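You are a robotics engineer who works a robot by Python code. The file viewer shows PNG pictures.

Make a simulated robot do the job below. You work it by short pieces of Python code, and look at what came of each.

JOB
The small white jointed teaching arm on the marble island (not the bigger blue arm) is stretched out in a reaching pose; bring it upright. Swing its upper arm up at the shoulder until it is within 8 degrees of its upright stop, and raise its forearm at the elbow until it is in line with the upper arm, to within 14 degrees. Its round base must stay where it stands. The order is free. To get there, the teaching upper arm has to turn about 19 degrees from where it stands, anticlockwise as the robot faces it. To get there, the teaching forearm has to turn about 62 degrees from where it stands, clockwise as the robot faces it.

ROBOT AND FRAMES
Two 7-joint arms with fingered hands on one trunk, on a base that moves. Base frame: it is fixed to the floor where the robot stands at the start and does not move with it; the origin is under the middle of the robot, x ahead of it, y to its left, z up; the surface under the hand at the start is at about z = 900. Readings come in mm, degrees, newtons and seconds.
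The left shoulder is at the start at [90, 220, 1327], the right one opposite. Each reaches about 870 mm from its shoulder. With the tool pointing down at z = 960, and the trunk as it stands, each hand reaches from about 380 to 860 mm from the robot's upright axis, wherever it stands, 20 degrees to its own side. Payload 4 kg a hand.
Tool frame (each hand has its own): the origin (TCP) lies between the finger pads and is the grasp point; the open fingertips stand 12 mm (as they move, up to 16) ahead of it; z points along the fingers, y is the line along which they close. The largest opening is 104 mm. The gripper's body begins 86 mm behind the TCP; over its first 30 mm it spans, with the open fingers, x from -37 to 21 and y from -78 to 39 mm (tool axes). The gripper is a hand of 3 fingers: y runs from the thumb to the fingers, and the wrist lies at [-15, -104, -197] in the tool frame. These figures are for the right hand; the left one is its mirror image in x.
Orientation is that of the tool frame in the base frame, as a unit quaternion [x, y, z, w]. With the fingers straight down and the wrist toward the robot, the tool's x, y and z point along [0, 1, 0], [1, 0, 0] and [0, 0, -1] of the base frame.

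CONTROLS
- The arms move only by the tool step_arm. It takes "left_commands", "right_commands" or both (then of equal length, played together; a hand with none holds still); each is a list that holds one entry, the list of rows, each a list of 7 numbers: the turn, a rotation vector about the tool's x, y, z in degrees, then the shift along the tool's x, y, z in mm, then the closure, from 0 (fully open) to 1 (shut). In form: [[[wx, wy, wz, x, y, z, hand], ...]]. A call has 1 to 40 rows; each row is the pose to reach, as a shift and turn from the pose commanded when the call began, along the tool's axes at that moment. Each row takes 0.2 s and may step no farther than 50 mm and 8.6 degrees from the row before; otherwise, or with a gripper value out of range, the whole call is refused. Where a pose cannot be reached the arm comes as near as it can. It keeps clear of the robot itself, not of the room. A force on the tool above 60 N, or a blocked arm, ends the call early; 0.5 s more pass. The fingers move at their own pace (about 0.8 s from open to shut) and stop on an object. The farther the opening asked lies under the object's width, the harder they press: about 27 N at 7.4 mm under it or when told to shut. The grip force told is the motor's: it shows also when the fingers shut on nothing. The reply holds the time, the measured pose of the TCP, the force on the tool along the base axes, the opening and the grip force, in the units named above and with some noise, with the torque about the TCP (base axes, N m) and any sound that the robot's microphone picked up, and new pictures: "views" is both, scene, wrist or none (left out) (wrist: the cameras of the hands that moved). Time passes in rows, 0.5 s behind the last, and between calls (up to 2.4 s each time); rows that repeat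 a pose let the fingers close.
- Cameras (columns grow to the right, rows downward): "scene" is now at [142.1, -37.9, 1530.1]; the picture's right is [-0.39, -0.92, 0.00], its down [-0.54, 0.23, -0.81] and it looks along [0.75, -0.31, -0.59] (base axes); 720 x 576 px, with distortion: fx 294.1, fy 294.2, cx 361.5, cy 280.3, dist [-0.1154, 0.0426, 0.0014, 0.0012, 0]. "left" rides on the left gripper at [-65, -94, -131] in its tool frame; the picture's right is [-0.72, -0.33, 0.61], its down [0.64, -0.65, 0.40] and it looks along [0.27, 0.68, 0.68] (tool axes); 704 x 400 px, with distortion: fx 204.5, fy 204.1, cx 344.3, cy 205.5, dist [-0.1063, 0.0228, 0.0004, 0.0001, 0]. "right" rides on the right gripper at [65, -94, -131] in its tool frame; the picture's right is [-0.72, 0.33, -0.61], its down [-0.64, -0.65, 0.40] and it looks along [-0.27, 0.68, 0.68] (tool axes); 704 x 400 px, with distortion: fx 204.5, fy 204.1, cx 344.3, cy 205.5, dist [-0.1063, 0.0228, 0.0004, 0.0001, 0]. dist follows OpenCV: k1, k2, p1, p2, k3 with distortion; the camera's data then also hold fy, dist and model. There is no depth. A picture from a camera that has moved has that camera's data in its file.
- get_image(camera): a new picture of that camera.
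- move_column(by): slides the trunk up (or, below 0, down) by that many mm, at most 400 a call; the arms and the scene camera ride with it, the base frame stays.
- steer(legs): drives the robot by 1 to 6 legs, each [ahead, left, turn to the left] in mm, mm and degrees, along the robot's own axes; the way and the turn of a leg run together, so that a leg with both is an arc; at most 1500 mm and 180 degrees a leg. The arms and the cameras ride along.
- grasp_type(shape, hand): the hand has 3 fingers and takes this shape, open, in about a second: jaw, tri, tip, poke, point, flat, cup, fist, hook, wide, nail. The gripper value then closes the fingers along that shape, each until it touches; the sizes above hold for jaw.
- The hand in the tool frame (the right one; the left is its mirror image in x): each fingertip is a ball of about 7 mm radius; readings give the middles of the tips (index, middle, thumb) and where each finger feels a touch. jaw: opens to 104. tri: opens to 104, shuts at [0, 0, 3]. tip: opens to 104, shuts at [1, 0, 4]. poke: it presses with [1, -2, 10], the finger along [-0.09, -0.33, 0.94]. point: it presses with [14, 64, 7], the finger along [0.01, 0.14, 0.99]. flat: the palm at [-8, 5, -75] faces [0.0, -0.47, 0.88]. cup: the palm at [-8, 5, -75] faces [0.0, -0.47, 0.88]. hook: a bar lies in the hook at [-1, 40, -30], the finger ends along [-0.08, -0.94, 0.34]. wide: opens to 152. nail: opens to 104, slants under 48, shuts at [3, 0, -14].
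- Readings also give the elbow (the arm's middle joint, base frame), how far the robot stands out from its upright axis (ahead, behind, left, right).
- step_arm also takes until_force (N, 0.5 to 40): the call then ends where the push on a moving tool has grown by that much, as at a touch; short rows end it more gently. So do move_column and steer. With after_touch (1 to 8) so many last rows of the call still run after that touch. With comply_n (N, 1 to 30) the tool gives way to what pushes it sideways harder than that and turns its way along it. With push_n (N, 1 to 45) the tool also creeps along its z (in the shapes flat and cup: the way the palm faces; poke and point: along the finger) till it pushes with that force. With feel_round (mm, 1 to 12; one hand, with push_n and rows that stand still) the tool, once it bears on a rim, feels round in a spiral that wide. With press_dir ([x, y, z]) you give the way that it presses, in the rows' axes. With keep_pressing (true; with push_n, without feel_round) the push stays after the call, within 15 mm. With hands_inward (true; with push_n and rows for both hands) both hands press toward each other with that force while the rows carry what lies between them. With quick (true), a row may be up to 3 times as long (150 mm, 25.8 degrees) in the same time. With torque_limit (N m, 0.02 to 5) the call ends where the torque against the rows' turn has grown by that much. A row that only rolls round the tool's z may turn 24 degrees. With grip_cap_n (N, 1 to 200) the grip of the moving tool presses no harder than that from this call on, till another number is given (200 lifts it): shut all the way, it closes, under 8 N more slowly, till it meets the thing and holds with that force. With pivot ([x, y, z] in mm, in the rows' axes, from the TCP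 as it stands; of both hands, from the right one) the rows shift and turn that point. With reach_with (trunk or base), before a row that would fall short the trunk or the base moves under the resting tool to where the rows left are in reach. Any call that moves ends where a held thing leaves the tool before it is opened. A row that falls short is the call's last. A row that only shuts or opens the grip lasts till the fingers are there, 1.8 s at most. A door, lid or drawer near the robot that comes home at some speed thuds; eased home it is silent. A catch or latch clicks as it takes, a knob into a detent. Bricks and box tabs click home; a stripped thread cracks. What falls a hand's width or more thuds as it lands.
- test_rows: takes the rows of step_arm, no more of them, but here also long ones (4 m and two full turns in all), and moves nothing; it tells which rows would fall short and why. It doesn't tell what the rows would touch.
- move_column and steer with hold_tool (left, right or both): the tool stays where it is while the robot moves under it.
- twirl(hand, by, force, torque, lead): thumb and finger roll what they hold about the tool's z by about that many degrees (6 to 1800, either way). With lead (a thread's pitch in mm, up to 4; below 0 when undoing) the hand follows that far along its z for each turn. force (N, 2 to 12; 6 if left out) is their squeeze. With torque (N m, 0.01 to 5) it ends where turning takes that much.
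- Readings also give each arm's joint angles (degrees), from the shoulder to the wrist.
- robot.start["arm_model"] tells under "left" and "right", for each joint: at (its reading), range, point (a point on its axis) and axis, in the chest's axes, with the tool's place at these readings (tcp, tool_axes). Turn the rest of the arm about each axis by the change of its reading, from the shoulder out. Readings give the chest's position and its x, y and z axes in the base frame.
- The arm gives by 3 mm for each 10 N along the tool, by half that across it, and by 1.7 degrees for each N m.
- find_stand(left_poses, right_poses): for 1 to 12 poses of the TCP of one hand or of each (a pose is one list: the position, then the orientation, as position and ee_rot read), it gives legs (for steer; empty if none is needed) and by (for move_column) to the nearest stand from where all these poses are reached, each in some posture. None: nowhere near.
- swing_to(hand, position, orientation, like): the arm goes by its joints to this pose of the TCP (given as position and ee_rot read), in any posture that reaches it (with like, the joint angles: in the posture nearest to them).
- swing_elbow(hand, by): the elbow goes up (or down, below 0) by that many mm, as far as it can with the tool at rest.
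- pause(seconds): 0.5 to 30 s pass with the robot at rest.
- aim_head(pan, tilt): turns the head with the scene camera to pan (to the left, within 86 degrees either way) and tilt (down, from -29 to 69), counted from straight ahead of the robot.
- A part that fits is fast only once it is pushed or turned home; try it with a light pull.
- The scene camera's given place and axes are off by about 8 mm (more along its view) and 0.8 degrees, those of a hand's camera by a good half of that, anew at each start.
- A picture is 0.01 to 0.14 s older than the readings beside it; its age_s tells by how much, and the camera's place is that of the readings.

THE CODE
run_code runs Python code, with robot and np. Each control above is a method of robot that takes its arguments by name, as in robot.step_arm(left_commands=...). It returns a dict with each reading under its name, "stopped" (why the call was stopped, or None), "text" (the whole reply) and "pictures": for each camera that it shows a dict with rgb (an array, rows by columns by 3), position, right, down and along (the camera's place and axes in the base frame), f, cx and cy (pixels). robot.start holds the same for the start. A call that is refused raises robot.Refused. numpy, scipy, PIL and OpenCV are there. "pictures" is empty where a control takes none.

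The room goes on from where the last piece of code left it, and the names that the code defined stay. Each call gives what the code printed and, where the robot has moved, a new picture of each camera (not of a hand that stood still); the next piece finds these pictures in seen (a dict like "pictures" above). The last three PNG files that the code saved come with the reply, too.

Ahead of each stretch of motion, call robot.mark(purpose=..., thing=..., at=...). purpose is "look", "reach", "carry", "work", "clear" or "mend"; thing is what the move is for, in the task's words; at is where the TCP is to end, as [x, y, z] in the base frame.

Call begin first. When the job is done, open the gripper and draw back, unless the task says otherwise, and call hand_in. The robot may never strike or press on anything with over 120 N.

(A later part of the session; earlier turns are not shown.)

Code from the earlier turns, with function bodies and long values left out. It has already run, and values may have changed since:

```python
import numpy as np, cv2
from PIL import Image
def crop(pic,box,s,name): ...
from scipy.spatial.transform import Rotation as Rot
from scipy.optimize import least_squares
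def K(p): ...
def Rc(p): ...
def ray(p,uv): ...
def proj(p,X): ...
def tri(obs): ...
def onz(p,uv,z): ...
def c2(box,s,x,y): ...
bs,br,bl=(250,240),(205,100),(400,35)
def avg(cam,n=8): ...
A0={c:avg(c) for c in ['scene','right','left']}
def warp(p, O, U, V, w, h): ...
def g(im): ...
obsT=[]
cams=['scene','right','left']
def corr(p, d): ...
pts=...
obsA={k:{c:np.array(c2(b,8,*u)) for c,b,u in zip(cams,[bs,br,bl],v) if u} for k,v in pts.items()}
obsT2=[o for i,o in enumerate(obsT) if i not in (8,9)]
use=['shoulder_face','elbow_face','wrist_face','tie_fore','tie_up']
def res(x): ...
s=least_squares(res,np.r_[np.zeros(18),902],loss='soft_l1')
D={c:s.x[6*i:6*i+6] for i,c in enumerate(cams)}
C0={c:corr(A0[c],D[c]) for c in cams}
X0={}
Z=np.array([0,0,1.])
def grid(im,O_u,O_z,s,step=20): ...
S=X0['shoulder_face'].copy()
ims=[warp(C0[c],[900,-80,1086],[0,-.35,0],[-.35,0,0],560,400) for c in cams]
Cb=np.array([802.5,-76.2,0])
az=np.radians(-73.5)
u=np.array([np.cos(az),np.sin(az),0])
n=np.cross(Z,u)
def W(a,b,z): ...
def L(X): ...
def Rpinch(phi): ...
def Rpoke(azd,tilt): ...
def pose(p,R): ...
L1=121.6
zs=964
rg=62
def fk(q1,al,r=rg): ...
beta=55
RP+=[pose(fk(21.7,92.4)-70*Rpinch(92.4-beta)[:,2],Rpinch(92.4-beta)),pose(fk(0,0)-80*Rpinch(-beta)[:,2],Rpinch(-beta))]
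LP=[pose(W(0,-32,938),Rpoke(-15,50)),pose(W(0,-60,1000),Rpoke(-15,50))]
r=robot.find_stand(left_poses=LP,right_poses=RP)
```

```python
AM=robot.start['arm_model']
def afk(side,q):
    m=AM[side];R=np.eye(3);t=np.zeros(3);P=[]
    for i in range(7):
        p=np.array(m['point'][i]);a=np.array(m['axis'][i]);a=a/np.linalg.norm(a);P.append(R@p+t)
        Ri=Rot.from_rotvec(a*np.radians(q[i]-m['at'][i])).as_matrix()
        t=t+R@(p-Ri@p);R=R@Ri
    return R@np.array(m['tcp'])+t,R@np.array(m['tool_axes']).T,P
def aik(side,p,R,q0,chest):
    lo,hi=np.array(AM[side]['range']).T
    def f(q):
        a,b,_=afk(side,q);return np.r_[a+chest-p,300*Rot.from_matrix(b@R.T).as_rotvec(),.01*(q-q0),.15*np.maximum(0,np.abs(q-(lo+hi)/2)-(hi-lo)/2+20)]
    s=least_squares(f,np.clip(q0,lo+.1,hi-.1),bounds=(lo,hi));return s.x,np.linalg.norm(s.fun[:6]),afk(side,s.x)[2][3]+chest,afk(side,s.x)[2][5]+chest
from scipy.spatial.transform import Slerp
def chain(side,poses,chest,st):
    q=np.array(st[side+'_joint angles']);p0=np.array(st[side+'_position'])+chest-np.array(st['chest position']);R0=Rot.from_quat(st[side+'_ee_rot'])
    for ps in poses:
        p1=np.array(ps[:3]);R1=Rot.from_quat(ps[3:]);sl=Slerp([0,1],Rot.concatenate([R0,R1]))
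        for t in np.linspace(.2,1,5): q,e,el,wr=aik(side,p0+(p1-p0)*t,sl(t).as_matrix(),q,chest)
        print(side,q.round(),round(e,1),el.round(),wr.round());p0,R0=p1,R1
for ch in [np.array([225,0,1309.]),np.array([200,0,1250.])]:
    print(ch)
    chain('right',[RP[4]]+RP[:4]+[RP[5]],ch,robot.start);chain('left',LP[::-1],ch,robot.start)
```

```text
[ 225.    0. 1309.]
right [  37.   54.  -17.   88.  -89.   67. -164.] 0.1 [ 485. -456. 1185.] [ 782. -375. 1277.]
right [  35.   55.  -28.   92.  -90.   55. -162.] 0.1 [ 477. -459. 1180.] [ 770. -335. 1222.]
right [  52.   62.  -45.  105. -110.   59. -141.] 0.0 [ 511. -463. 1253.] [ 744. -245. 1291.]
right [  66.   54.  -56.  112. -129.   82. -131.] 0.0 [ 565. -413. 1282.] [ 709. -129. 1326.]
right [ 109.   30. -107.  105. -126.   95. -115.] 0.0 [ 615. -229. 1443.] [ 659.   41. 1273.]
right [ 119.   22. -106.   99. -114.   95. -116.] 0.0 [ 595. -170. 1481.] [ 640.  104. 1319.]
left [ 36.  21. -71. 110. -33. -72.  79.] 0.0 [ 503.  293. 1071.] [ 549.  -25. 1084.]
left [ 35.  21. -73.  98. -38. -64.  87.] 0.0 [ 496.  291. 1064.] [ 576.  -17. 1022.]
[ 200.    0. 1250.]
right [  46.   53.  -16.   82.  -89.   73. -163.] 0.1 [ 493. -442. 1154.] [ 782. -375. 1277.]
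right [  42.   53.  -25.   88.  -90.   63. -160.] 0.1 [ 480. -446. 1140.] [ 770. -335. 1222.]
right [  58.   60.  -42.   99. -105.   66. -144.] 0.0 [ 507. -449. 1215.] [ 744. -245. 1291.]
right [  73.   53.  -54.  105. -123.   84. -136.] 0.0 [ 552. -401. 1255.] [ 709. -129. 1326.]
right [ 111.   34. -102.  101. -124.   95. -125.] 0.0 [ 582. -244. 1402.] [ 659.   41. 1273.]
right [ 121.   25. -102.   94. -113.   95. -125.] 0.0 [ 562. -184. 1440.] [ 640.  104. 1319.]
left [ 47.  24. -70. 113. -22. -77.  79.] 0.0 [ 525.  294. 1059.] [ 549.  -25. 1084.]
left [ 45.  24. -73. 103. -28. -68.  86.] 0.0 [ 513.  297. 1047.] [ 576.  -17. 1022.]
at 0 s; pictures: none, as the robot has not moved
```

```python
robot.mark(purpose="reach",thing="white teaching arm",at=[741,-286,1246])
st=robot.steer(legs=[[200,0,0]]);print(st['text'])
A1={c:avg(c,6) for c in cams};C1={c:corr(A1[c],D[c]) for c in cams}
def autocrop(p,X,hw,hh,s,name=None,marks=None):
    c=proj(p,X)[0];box=(int(c[0]-hw),int(c[1]-hh),int(c[0]+hw),int(c[1]+hh))
    im=np.array(Image.fromarray(np.clip(p['rgb'],0,255).astype(np.uint8)).crop(box).resize(((box[2]-box[0])*s,(box[3]-box[1])*s),Image.BICUBIC))
    if marks is not None:
        for m in proj(p,marks): cv2.circle(im,(int((m[0]-box[0]+.5)*s),int((m[1]-box[1]+.5)*s)),2,(255,0,0),-1)
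    if name: Image.fromarray(im).save(name)
    return box,im
mk=[X0[k] for k in ['shoulder_face','elbow_face','wrist_face','tip']]+[np.array(v) for v in [(788,-104,928),(775,-62,928),(817.5,-48,928),(829,-91,928)]]
B1={c:autocrop(C1[c],W(60,0,1030),80,80,6,nm+'.png',mk)[0] for c,nm in zip(cams,'abc')};print(B1)
```

```text
clock: 2.3
left_position: [676.2, 158.4, 1273.4]
left_ee_rot: [0.709, 0.706, -0.001, -0.001]
left_wrist_force: [-0.3, -0.6, 0.4]
left_ft_torque: [-0.02, -0.02, -0.03]
left_gripper_width: 103.5
left_grip_force: 0.0
left_shape: jaw
left_fingertips: [[-6.6, 58.7, 3.5], [10.8, 57.8, 3.5], [-0.6, -59.3, 1.3]]
left_joint angles: [81.9, 76.4, -49.4, 130.5, 78.8, -90.9, 72.5]
left_elbow: [471.0, 469.8, 1398.7]
right_position: [732.9, -289.9, 1246.8]
right_ee_rot: [0.709, 0.706, 0.0, -0.002]
right_wrist_force: [0.2, 0.5, -0.5]
right_ft_torque: [0.0, -0.01, -0.02]
right_gripper_width: 103.8
right_grip_force: 0.0
right_shape: jaw
right_fingertips: [[5.5, 57.4, 3.0], [-11.7, 58.4, 3.8], [-0.3, -59.2, 1.7]]
right_joint angles: [52.3, 81.9, -26.4, 118.5, -105.6, 84.5, -132.9]
right_elbow: [410.0, -517.9, 1332.7]
trunk travel left (down, up): [-725.0, 215.0]
robot x, y, heading: [193.6, -1.0, -0.3]
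stands out: [617.0, 334.0, 539.0, 587.0]
chest position: [196.1, -1.6, 1309.1]
chest axes: [[1.0, -0.0061, -0.0022], [0.0061, 1.0, 0.0004], [0.0022, -0.0004, 1.0]]
head pan, tilt: [-22.8, 35.9]
{'scene': (240, 253, 400, 413), 'right': (133, 104, 293, 264), 'left': (428, 46, 588, 206)}
at 2 s; pictures: scene, right, left, a.png, b.png, c.png
```

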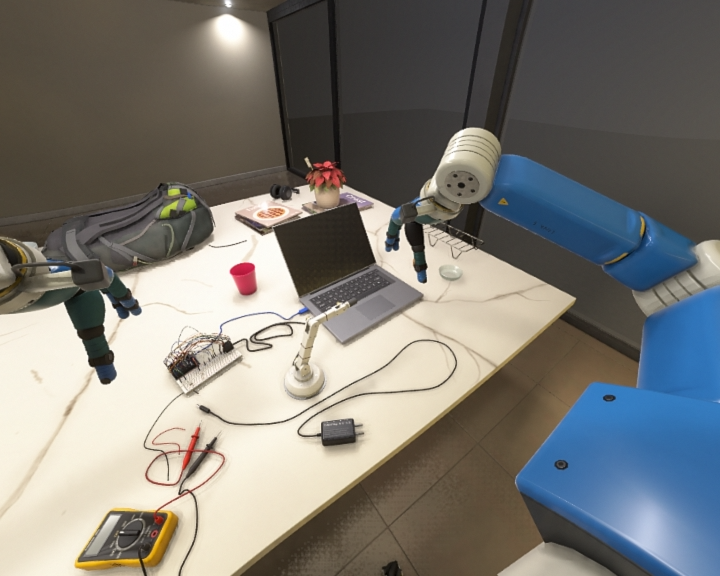

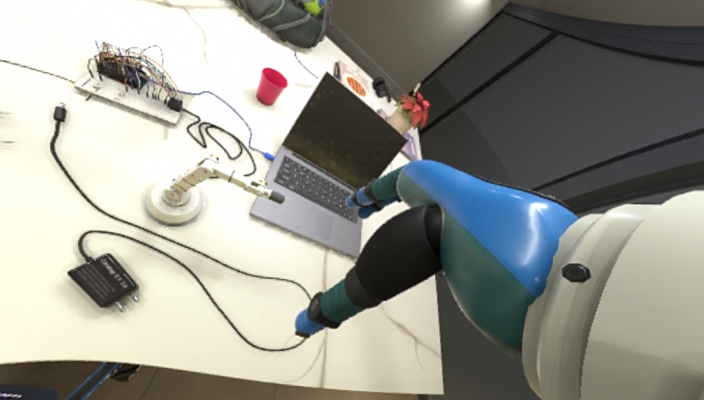

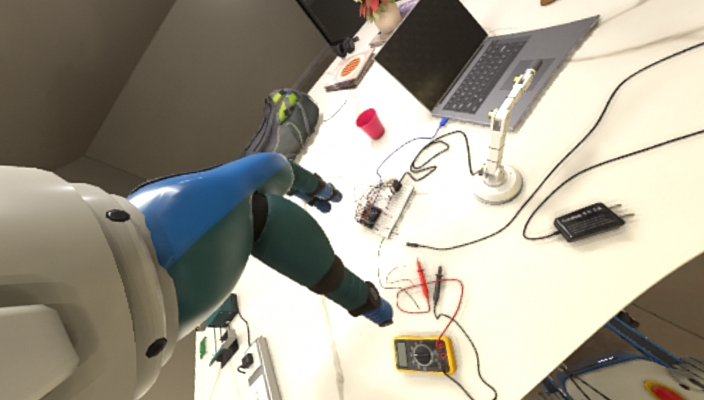

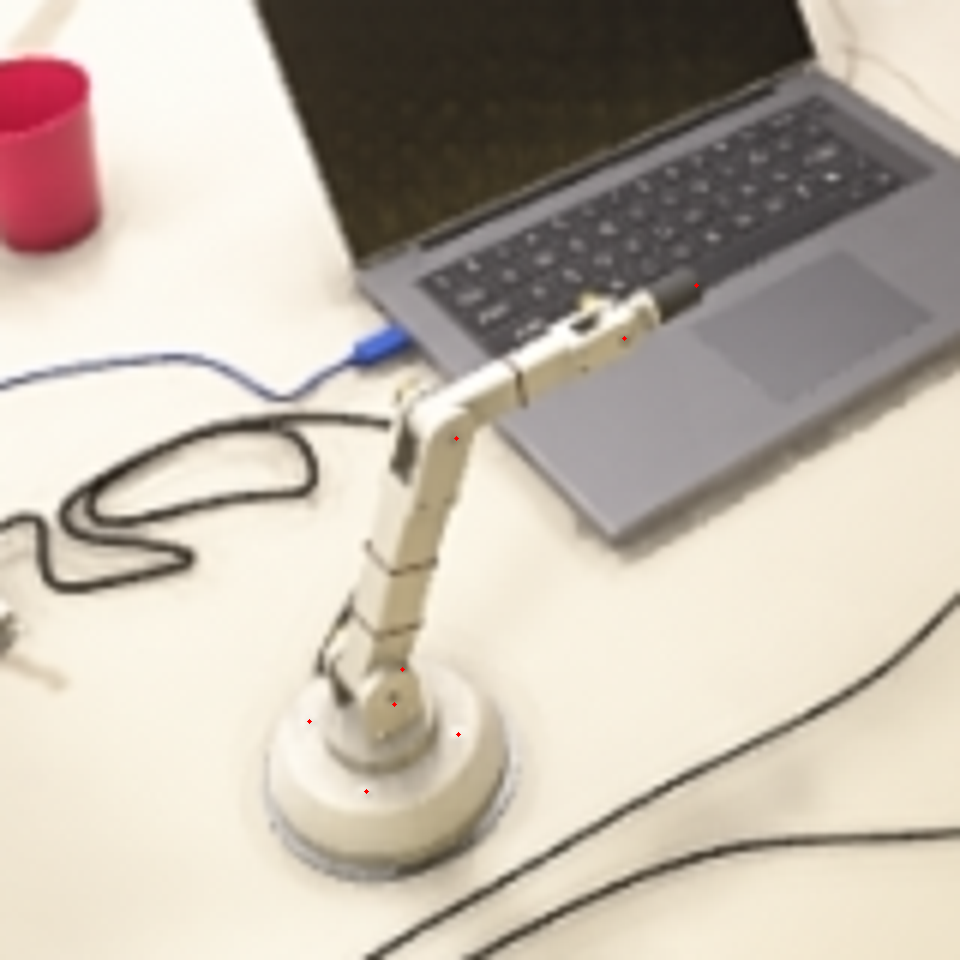

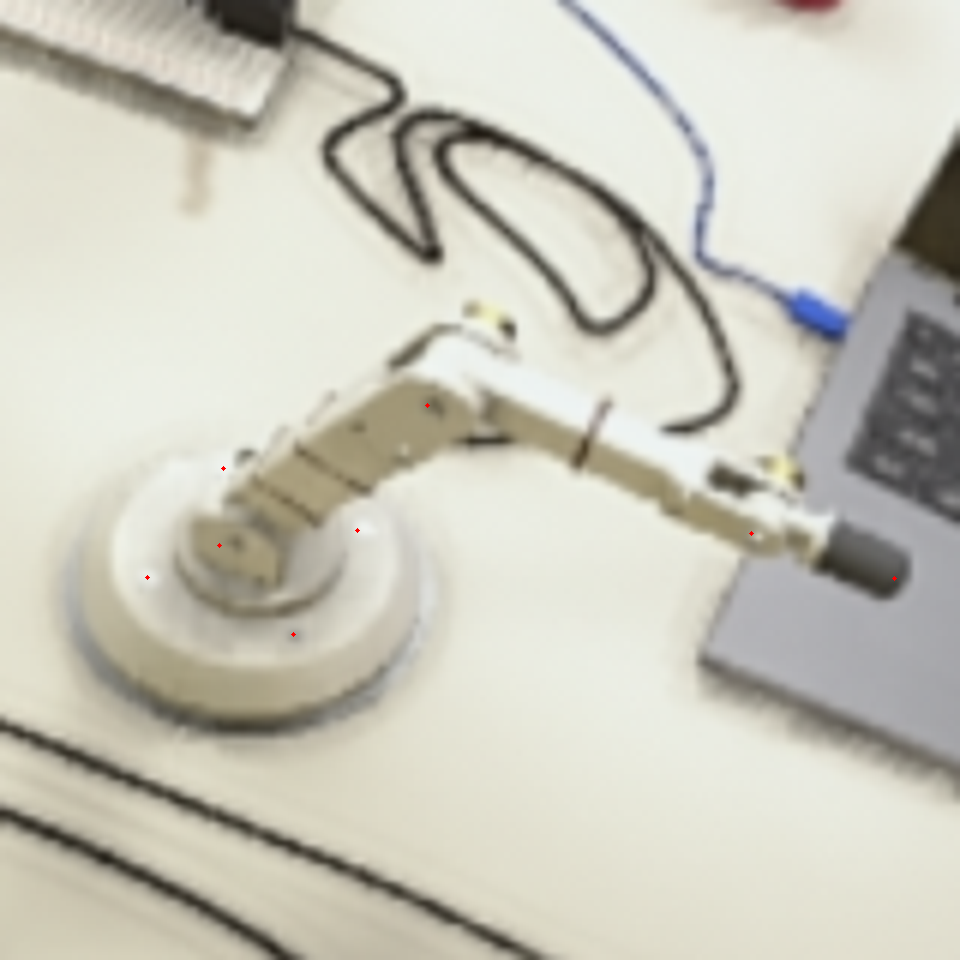

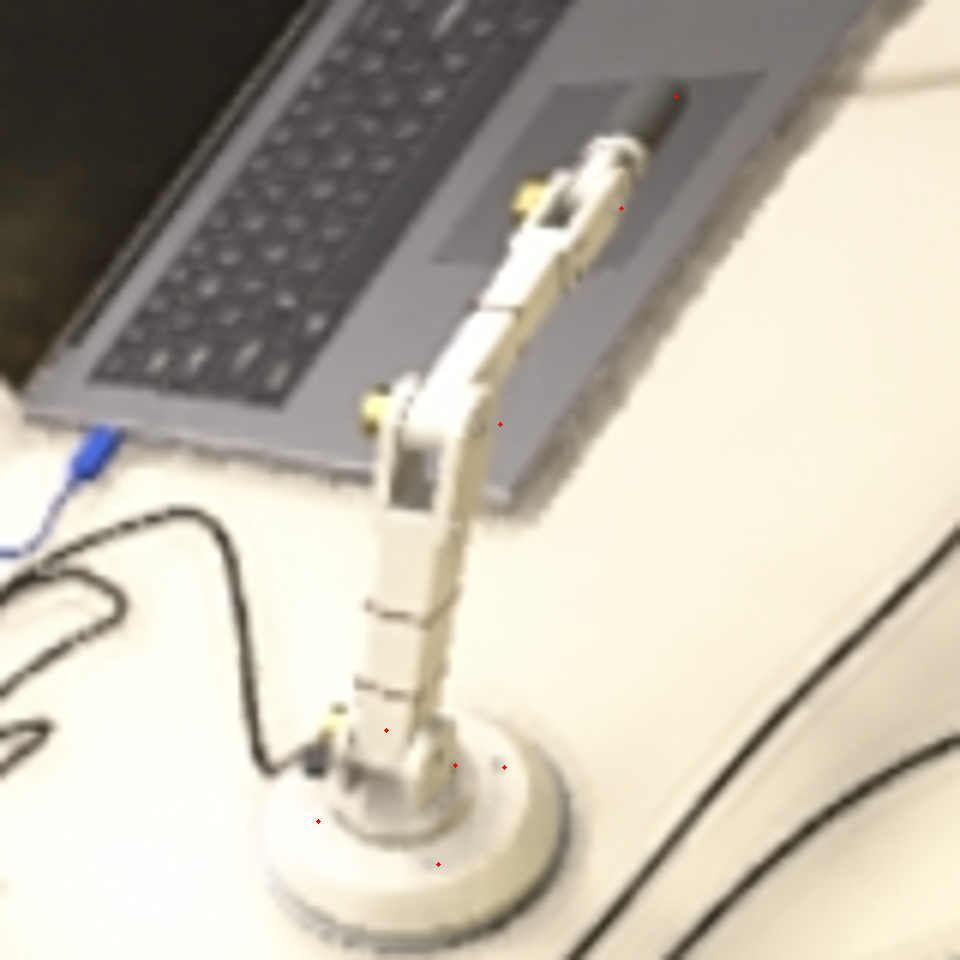

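```python
def refine_flat(Cn,ref,feats,z=903,m=14):
    O=warp(Cn,[1150,350,z],[0,-1,0],[-1,0,0],950,700);Gn=g(O);out={}
    for i,(x,y,r) in enumerate(feats):
        T=ref[y-r:y+r+1,x-r:x+r+1];y0=max(0,y-r-m);S=Gn[y0:y+r+m+1,x-r-m:x+r+m+1]
        M=cv2.matchTemplate(S,T,cv2.TM_CCOEFF_NORMED);_,mx,_,l=cv2.minMaxLoc(M)
        if mx>.85 and 0<l[0]<M.shape[1]-1 and 0<l[1]<M.shape[0]-1:
            def sub(a,b,c): return .5*(a-c)/(a-2*b+c)
            dx=sub(*M[l[1],l[0]-1:l[0]+2]);dy=sub(*M[l[1]-1:l[1]+2,l[0]])
            out[i]=proj(Cn,[1150-(y0+l[1]+r+dy),350-(x+l[0]-m+dx),z])[0]
    return out
REF=g(warp(C1['scene'],[1150,350,903],[0,-1,0],[-1,0,0],950,700))
feats=[(172,332,22),(362,200,22),(385,477,22),(812,367,35),(750,347,45),(720,492,45),(350,437,50),(225,377,30),(235,50,22),(205,490,25),(320,135,22),(790,470,30),(240,400,30),(425,110,18)]
views={('scene',0):A0['scene'],('right',0):A0['right'],('left',0):A0['left'],('scene',1):A1['scene'],('right',1):A1['right'],('left',1):A1['left']}
FT={}
for k,p in views.items():
    for i,uv in refine_flat(corr(p,D[k[0]]),REF,feats).items(): FT.setdefault(i,{})[k]=uv
print({i:len(v) for i,v in FT.items()})
FA={k:{(c,0):v for c,v in obsA[k].items()} for k in ['shoulder_face','elbow_face','wrist_face','tip']}
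FA['sR']={('scene',0):c2(bs,8,403,674),('right',0):c2(br,8,331,484),('left',0):c2(bl,8,428,802)}
FA['sF']={('scene',0):c2(bs,8,297,731),('left',0):c2(bl,8,352,895)}
FA['sL']={('scene',0):c2(bs,8,238,663),('right',0):c2(br,8,253,322),('left',0):c2(bl,8,246,868)}
FA['sB']={('right',0):c2(br,8,378,396)}
def add(k,c,x,y): FA.setdefault(k,{})[(c,1)]=c2(B1[c],6,x,y)
add('shoulder_face','scene',394,697);add('shoulder_face','right',235,543)
add('elbow_face','scene',455,434);add('elbow_face','right',435,406)
add('wrist_face','scene',626,336);add('wrist_face','right',757,536)
add('sR','scene',453,732);add('sR','right',297,636);add('sR','left',499,765)
add('sF','right',150,577);add('sF','left',436,864);add('sB','right',362,530)
add('potE','right',487,317);add('potE','left',376,409);add('potE','scene',405,392)
add('potW','right',778,467);add('potW','left',530,197);add('potW','scene',589,300)
add('tipc','right',895,575);add('tipc','left',668,92);add('tipc','scene',695,283)
del FA['tip']
def BA():
    stations=sorted({k[1] for k in views})
    def build(x):
        return {k:corr(p,x[6*cams.index(k[0]):6*cams.index(k[0])+6]+x[19+6*j:25+6*j]) for j,(k,p) in enumerate(views.items())}
    def res(x):
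        C=build(x);r=[]
        for i,c in enumerate(cams):
            s=1 if c=='scene' else .55
            r+=list(x[6*i:6*i+3]/(.5*s))+list(x[6*i+3:6*i+6]/(np.array([4,4,7])*s))
        r+=list((x[19:].reshape(-1,6)/np.array([.12,.12,.12,1,1,1])).ravel())
        z=x[18];r.append((z-902)/4)
        for o in FT.values():
            if len(o)<3: continue
            X=np.mean([onz(C[c],u_,z) for c,u_ in o.items()],0)
            for c,u_ in o.items(): r+=list((proj(C[c],X)[0]-u_)/.5)
        for o in FA.values():
            X,_=tri([(C[c],u_) for c,u_ in o.items()])
            for c,u_ in o.items(): r+=list((proj(C[c],X)[0]-u_)/.6)
        return np.array(r)
    s=least_squares(res,np.r_[np.concatenate([D[c] for c in cams]),903,np.zeros(6*len(views))],loss='soft_l1',max_nfev=15)
    print(s.x[:19].round(2),s.cost);print(s.x[19:].reshape(-1,6).round(2))
    return s.x,build(s.x)
xb,CV=BA();D={c:xb[6*i:6*i+6] for i,c in enumerate(cams)}
X1={}
for k,o in FA.items():
    X,r=tri([(CV[c],np.array(u_)) for c,u_ in o.items()]);X1[k]=X;print(k,X.round(1),L(X).round(1),np.abs(r).max())
ims=[warp(CV[(c,1)],W(20,35,1083),u/4,-n/4,680,280) for c in cams]
for im in ims:
    cv2.line(im,(0,140),(680,140),(255,0,0))
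    for a in range(20,190,10): cv2.putText(im,str(a),((a-20)*4-8,12),0,.35,(255,0,0));cv2.line(im,((a-20)*4,14),((a-20)*4,20),(255,0,0))
Image.fromarray(np.vstack(ims)).save('a.png')
ims=[grid(warp(CV[(c,1)],W(20,-7.5,1110),u/4,-Z/4,680,280),20,1110,4,10) for c in cams]
Image.fromarray(np.vstack(ims)).save('b.png')
```

```text
{0: 6, 1: 6, 2: 6, 3: 4, 4: 5, 5: 5, 6: 6, 7: 6, 8: 6, 9: 4, 10: 6, 11: 5, 12: 5, 13: 5}
[-4.2000e-01  5.7000e-01  1.0000e-02 -1.2000e-01 -6.9000e-01 -5.2400e+00
  3.0000e-02 -4.0000e-02 -3.0000e-01  1.8000e-01 -5.4000e-01  2.4700e+00
  1.8000e-01 -2.7000e-01  8.0000e-02  5.0000e-01  4.6000e-01 -1.0500e+00
  9.0194e+02] 28.835274005127765
[[-0.01  0.02  0.03  0.01 -0.07 -0.28]
 [ 0.01 -0.01  0.01  0.05  0.09  0.39]
 [-0.    0.02  0.01 -0.42  0.05  0.04]
 [-0.01 -0.   -0.03 -0.02  0.02  0.19]
 [-0.01 -0.   -0.05 -0.02 -0.21 -0.23]
 [ 0.03 -0.07  0.01  0.56  0.04 -0.1 ]]
shoulder_face [788.  -79.9 962. ] [-6.00e-01 -1.50e+01  9.62e+02] 0.7
elbow_face [ 804.8 -122.4 1076.5] [  44.9  -10.9 1076.5] 0.5
wrist_face [ 836.7 -200.3 1073. ] [ 128.7   -2.5 1073. ] 0.5
sR [ 789.1 -103.   927.4] [ 21.9 -20.4 927.4] 0.7
sF [775.4 -61.  928.1] [-22.2 -21.7 928.1] 0.7
sL [819.7 -47.  926.9] [-23.2  24.8 926.9] 0.1
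sB [832.  -89.5 925.6] [ 21.1  24.5 925.6] 0.0
potE [ 834.5 -111.7 1076.9] [  43.1   20.6 1076.9] 0.3
potW [ 855.5 -192.2 1079. ] [ 126.3   17.9 1079. ] 0.3
tipc [ 852.4 -236.6 1077.1] [ 168.     2.3 1077.1] 0.2
at 2 s; pictures: a.png, b.png
```

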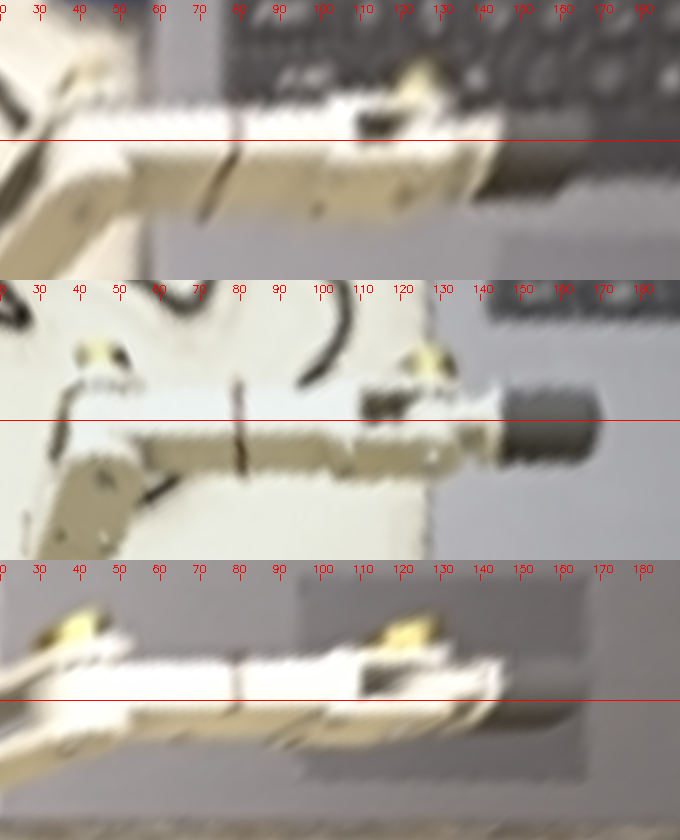

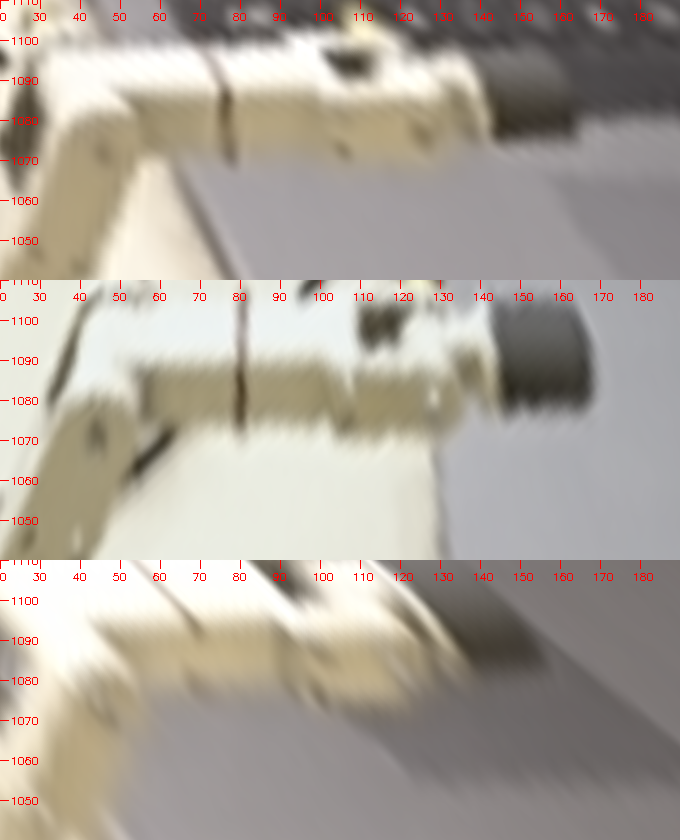

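```python
Cb=Cb+(-.5)*u+2.2*n
robot.mark(purpose="reach",thing="teaching arm's forearm and round base",at=list(W(97,0,1078)))
st=robot.grasp_type(shape='tip',hand='right')
st=robot.grasp_type(shape='poke',hand='left');print(st['text'])
p=avg('scene',3)
crop(p,(0,200,180,400),4,'a.png');crop(p,(360,160,500,300),5,'b.png')
```

```text
clock: 5.0
left_position: [676.3, 158.4, 1273.5]
left_ee_rot: [0.709, 0.706, -0.001, -0.001]
left_wrist_force: [-1.2, -0.4, 0.1]
left_ft_torque: [0.0, -0.02, 0.02]
left_gripper_width: 0.2
left_grip_force: 0.0
left_shape: poke
left_fingertips: [[-1.4, 5.1, 5.5], [9.3, -3.5, -41.7], [-10.8, 0.8, -40.1]]
left_joint angles: [81.9, 76.4, -49.4, 130.5, 78.8, -90.8, 72.4]
left_elbow: [471.0, 469.8, 1398.7]
right_position: [733.0, -289.9, 1246.6]
right_ee_rot: [0.709, 0.706, 0.0, -0.002]
right_wrist_force: [0.3, -0.7, 0.2]
right_ft_torque: [-0.03, 0.04, 0.01]
right_gripper_width: 97.8
right_grip_force: 0.0
right_shape: tip
right_fingertips: [[-0.4, 57.8, 1.8], [-8.6, -3.7, -46.5], [0.3, -60.6, 1.4]]
right_joint angles: [52.3, 81.8, -26.4, 118.5, -105.7, 84.5, -132.9]
right_elbow: [410.0, -517.9, 1332.7]
trunk travel left (down, up): [-725.0, 215.0]
robot x, y, heading: [193.5, -1.0, -0.3]
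stands out: [608.0, 334.0, 539.0, 587.0]
chest position: [196.1, -1.6, 1309.1]
chest axes: [[1.0, -0.0061, -0.0022], [0.0061, 1.0, 0.0004], [0.0022, -0.0004, 1.0]]
head pan, tilt: [-22.8, 35.9]
at 6 s; pictures: scene, right, left, a.png, b.png
```

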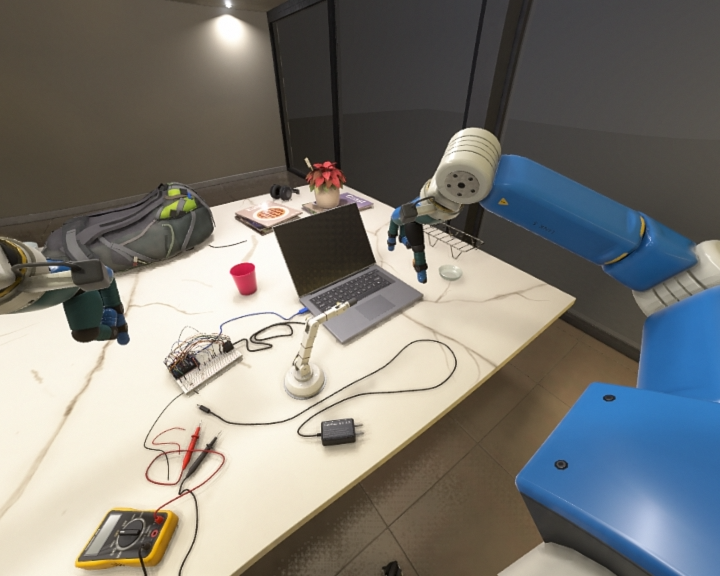

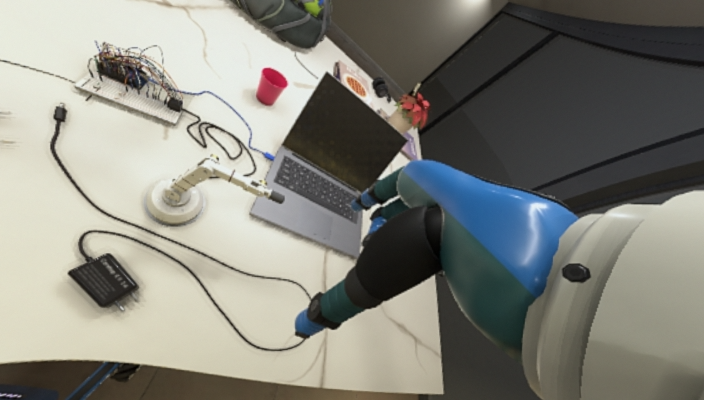

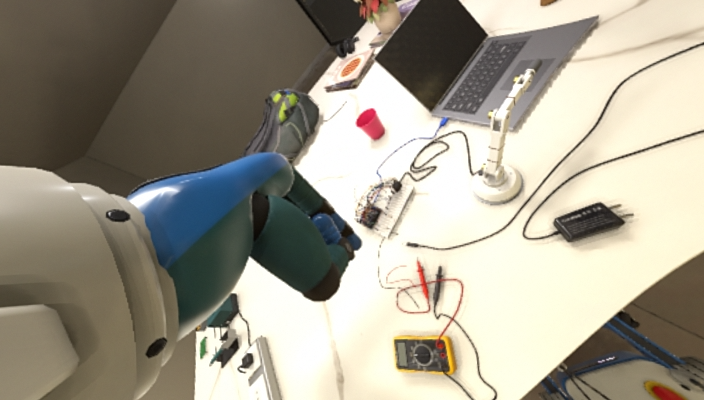

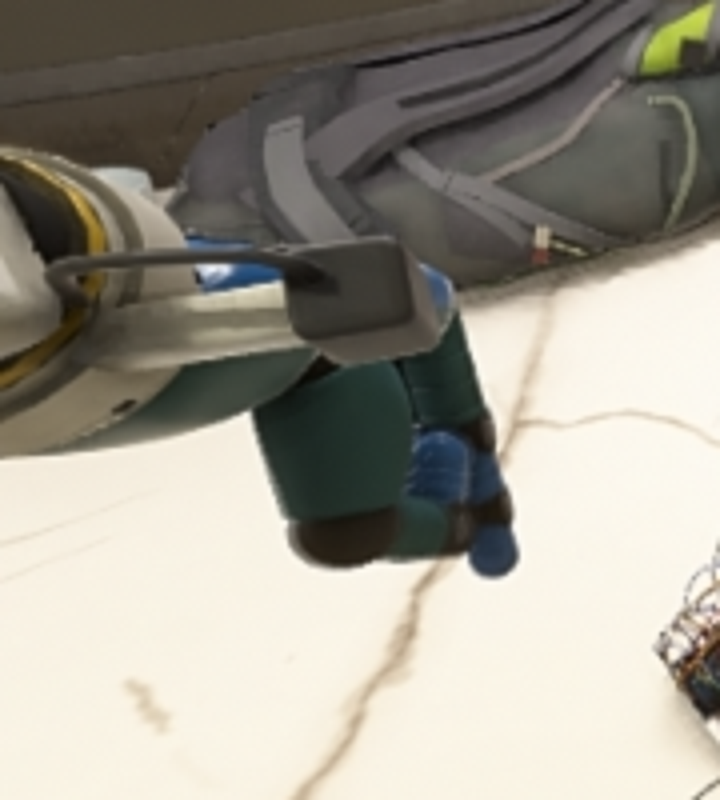

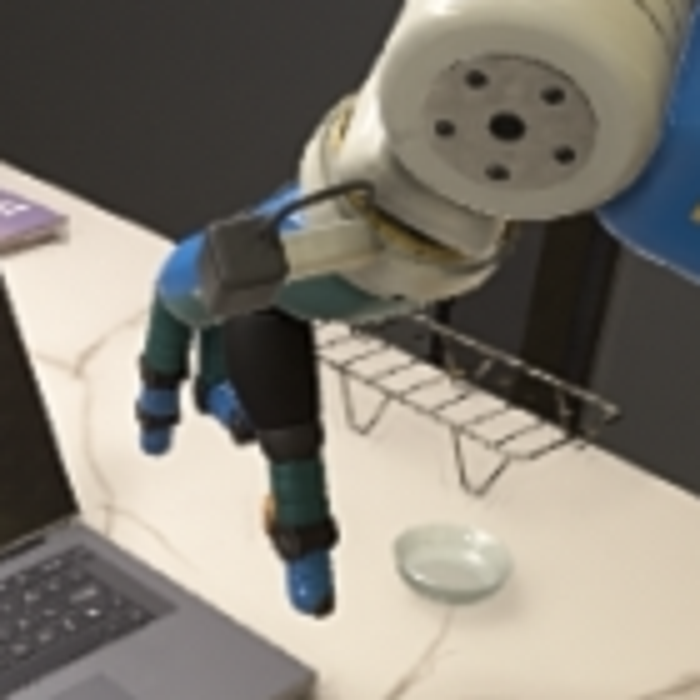

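```python
from scipy.interpolate import CubicSpline
def cur(st,s): return np.array(st[s+'_position'],float),Rot.from_quat(st[s+'_ee_rot']).as_matrix()
def rows_from(p0,R0,poses,grips):
    return [[*map(float,np.degrees(Rot.from_matrix(R0.T@R).as_rotvec())),*map(float,R0.T@(p-p0)),float(g_)] for (p,R),g_ in zip(poses,grips)]
def ease(t): return t*t*(3-2*t)
def bez(P,t):
    P=[np.array(p,float) for p in P]
    while len(P)>1: P=[a+(b-a)*t for a,b in zip(P[:-1],P[1:])]
    return P[0]
def path(P,R0,R1,N,rot_end=1.):
    sl=Slerp([0,1],Rot.from_matrix([R0,R1]))
    return [(bez(P,ease(t)),sl(ease(min(1,t/rot_end))).as_matrix()) for t in np.arange(1,N+1)/N]
def steps(rows):
    a=np.vstack([np.zeros(7),rows]);r=Rot.from_rotvec(np.radians(a[:,:3]))
    return np.linalg.norm(np.diff(a[:,3:6],axis=0),axis=1).max().round(1),np.degrees((r[:-1].inv()*r[1:]).magnitude()).max().round(1)
tipL=np.array([-1.4,5.1,5.5]);RL=Rpoke(-15,55)
pressP=W(0,-32.5,927+7)-RL@tipL
preL=pressP+22*Z-4*n
q1_0=np.degrees(np.arctan2(45.4,114.5));L1=np.hypot(45.4,114.5);zs=962;al0=91.5;rg=63
print(q1_0,L1,L(fk(q1_0,al0,rg)))
RR=Rpinch(20);tipR=np.array([.5,0,3.5])
graspP=fk(q1_0,al0,rg)-RR@tipR
preR=graspP-40*RR[:,2]
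pl,Rl=cur(st,'left');pr,Rr=cur(st,'right');N=16
lp=path([pl,W(-90,-75,1100),preL+50*Z-15*n,preL],Rl,RL,N,.85)
rp=path([pr,preR-60*RR[:,2],preR],Rr,RR,N,.85)
lrows=rows_from(pl,Rl,lp,[0]*N);rrows=rows_from(pr,Rr,rp,np.linspace(.05,.5,N))
print(steps(lrows),steps(rrows),preL,preR)
print(robot.test_rows(left_commands=[lrows],right_commands=[rrows])['text'])
for p,R in lp: print(L(p).round(),end=' ')
# whole right-hand path
allp=[(preR,RR),(graspP,RR)]+[(fk(q,a,rg)-Rpinch(ph)@tipR,Rpinch(ph)) for q,a,ph in [(11,68,0),(2,45,-20),(0,20,-40),(0,0,-55)]]
allp.append((allp[-1][0]-70*allp[-1][1][:,2],allp[-1][1]))
print(robot.test_rows(right_commands=[rows_from(pr,Rr,allp,[.5]*len(allp))])['text'])
```

```text
21.628650234497783 123.17227772514399 [1.08378411e+02 5.44792562e-14 1.07485085e+03]
(np.float64(45.8), np.float64(4.2)) (np.float64(20.7), np.float64(2.8)) [762.75031988 -82.21226955 957.58009642] [ 839.60751635 -193.72681539 1115.55647119]
every row is in reach
left fingertips at the last pose, as now bent (base frame): [[763.0, -86.0, 956.0], [735.0, -66.0, 995.0], [735.0, -81.0, 991.0]]
right fingertips at the last pose, as now bent (base frame): [[894.0, -177.0, 1116.0], [842.0, -218.0, 1159.0], [781.0, -210.0, 1116.0]]
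[-255.  -57. 1268.] [-239.  -59. 1252.] [-215.  -61. 1228.] [-187.  -63. 1198.] [-156.  -64. 1165.] [-124.  -64. 1132.] [ -95.  -64. 1099.] [ -69.  -62. 1069.] [ -47.  -59. 1042.] [ -31.  -56. 1019.] [ -19.  -52. 1000.] [-11. -49. 984.] [ -7. -46. 973.] [ -5. -44. 964.] [ -5. -43. 959.] [ -5. -42. 958.] every row is in reach
right fingertips at the last pose, as now bent (base frame): [[843.0, -3.0, 1191.0], [773.0, 13.0, 1227.0], [730.0, -36.0, 1191.0]]
at 9 s; pictures: scene
```

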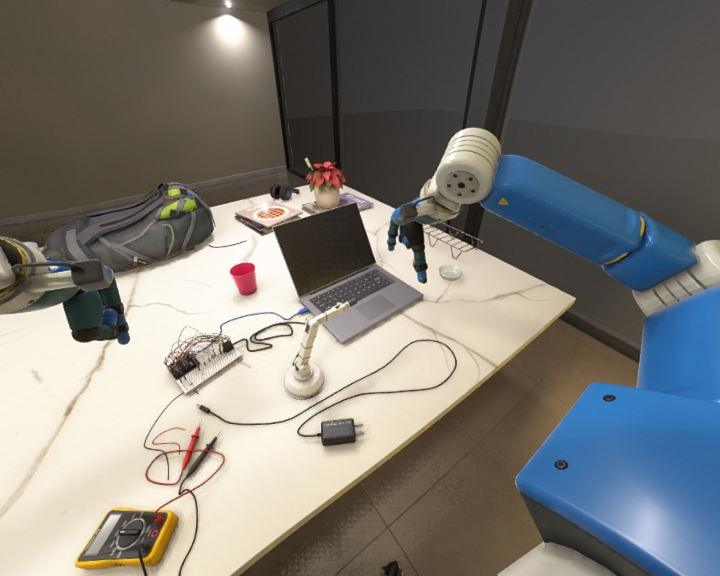

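```python
robot.mark(purpose="reach",thing="teaching arm's forearm (right hand) and round base (left finger)",at=list(map(float,preR)))
st=robot.step_arm(left_commands=[lrows],right_commands=[rrows]);print(st['text'])
A2={c:avg(c,5) for c in cams};C2={c:corr(A2[c],D[c]) for c in cams}
mk=[X1[k] for k in X1]+[W(0,-32.5,927),fk(q1_0,al0,rg)+8*Z]
B2={'scene':autocrop(C2['scene'],W(60,0,1030),80,80,6,'a.png',mk)[0],
'right':autocrop(C2['right'],W(70,0,1050),150,130,4,'b.png',mk)[0],
'left':autocrop(C2['left'],W(40,0,1010),150,130,4,'c.png',mk)[0]};print(B2)
```

```text
clock: 13.7
left_position: [761.6, -81.3, 960.0]
left_ee_rot: [0.757, 0.581, 0.184, 0.238]
left_wrist_force: [-0.3, -0.4, 0.4]
left_ft_torque: [-0.01, 0.02, 0.02]
left_gripper_width: 0.2
left_grip_force: 0.1
left_shape: poke
left_fingertips: [[-2.7, 0.1, 3.5], [9.1, -4.5, -46.7], [-6.4, -3.5, -41.0]]
left_joint angles: [61.5, 26.4, -92.9, 101.3, -16.2, -74.1, 104.9]
left_elbow: [564.3, 285.2, 1183.1]
right_position: [837.8, -192.7, 1117.9]
right_ee_rot: [0.588, 0.79, 0.103, -0.138]
right_wrist_force: [-0.2, 0.5, 0.0]
right_ft_torque: [0.0, 0.03, -0.02]
right_gripper_width: 51.0
right_grip_force: 0.0
right_shape: tip
right_fingertips: [[0.1, 32.8, 4.0], [-8.6, -3.7, -46.5], [-0.1, -34.5, 3.0]]
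right_joint angles: [48.5, 57.1, -34.1, 92.5, -102.7, 63.4, -155.8]
right_elbow: [485.6, -451.3, 1230.2]
left joints allow a turn about the tool's z of: [220.0, -120.0]
right joints allow a turn about the tool's z of: [150.0, -10.0]
trunk travel left (down, up): [-725.0, 215.0]
robot x, y, heading: [193.5, -1.0, -0.3]
stands out: [701.0, 333.0, 351.0, 532.0]
chest position: [197.8, -2.9, 1309.8]
chest axes: [[1.0, -0.0061, -0.0027], [0.0061, 1.0, 0.0011], [0.0027, -0.0011, 1.0]]
head pan, tilt: [-22.8, 35.9]
{'scene': (239, 253, 399, 413), 'right': (126, 120, 426, 380), 'left': (179, 45, 479, 305)}
at 14 s; pictures: scene, right, left, a.png, b.png, c.png
```

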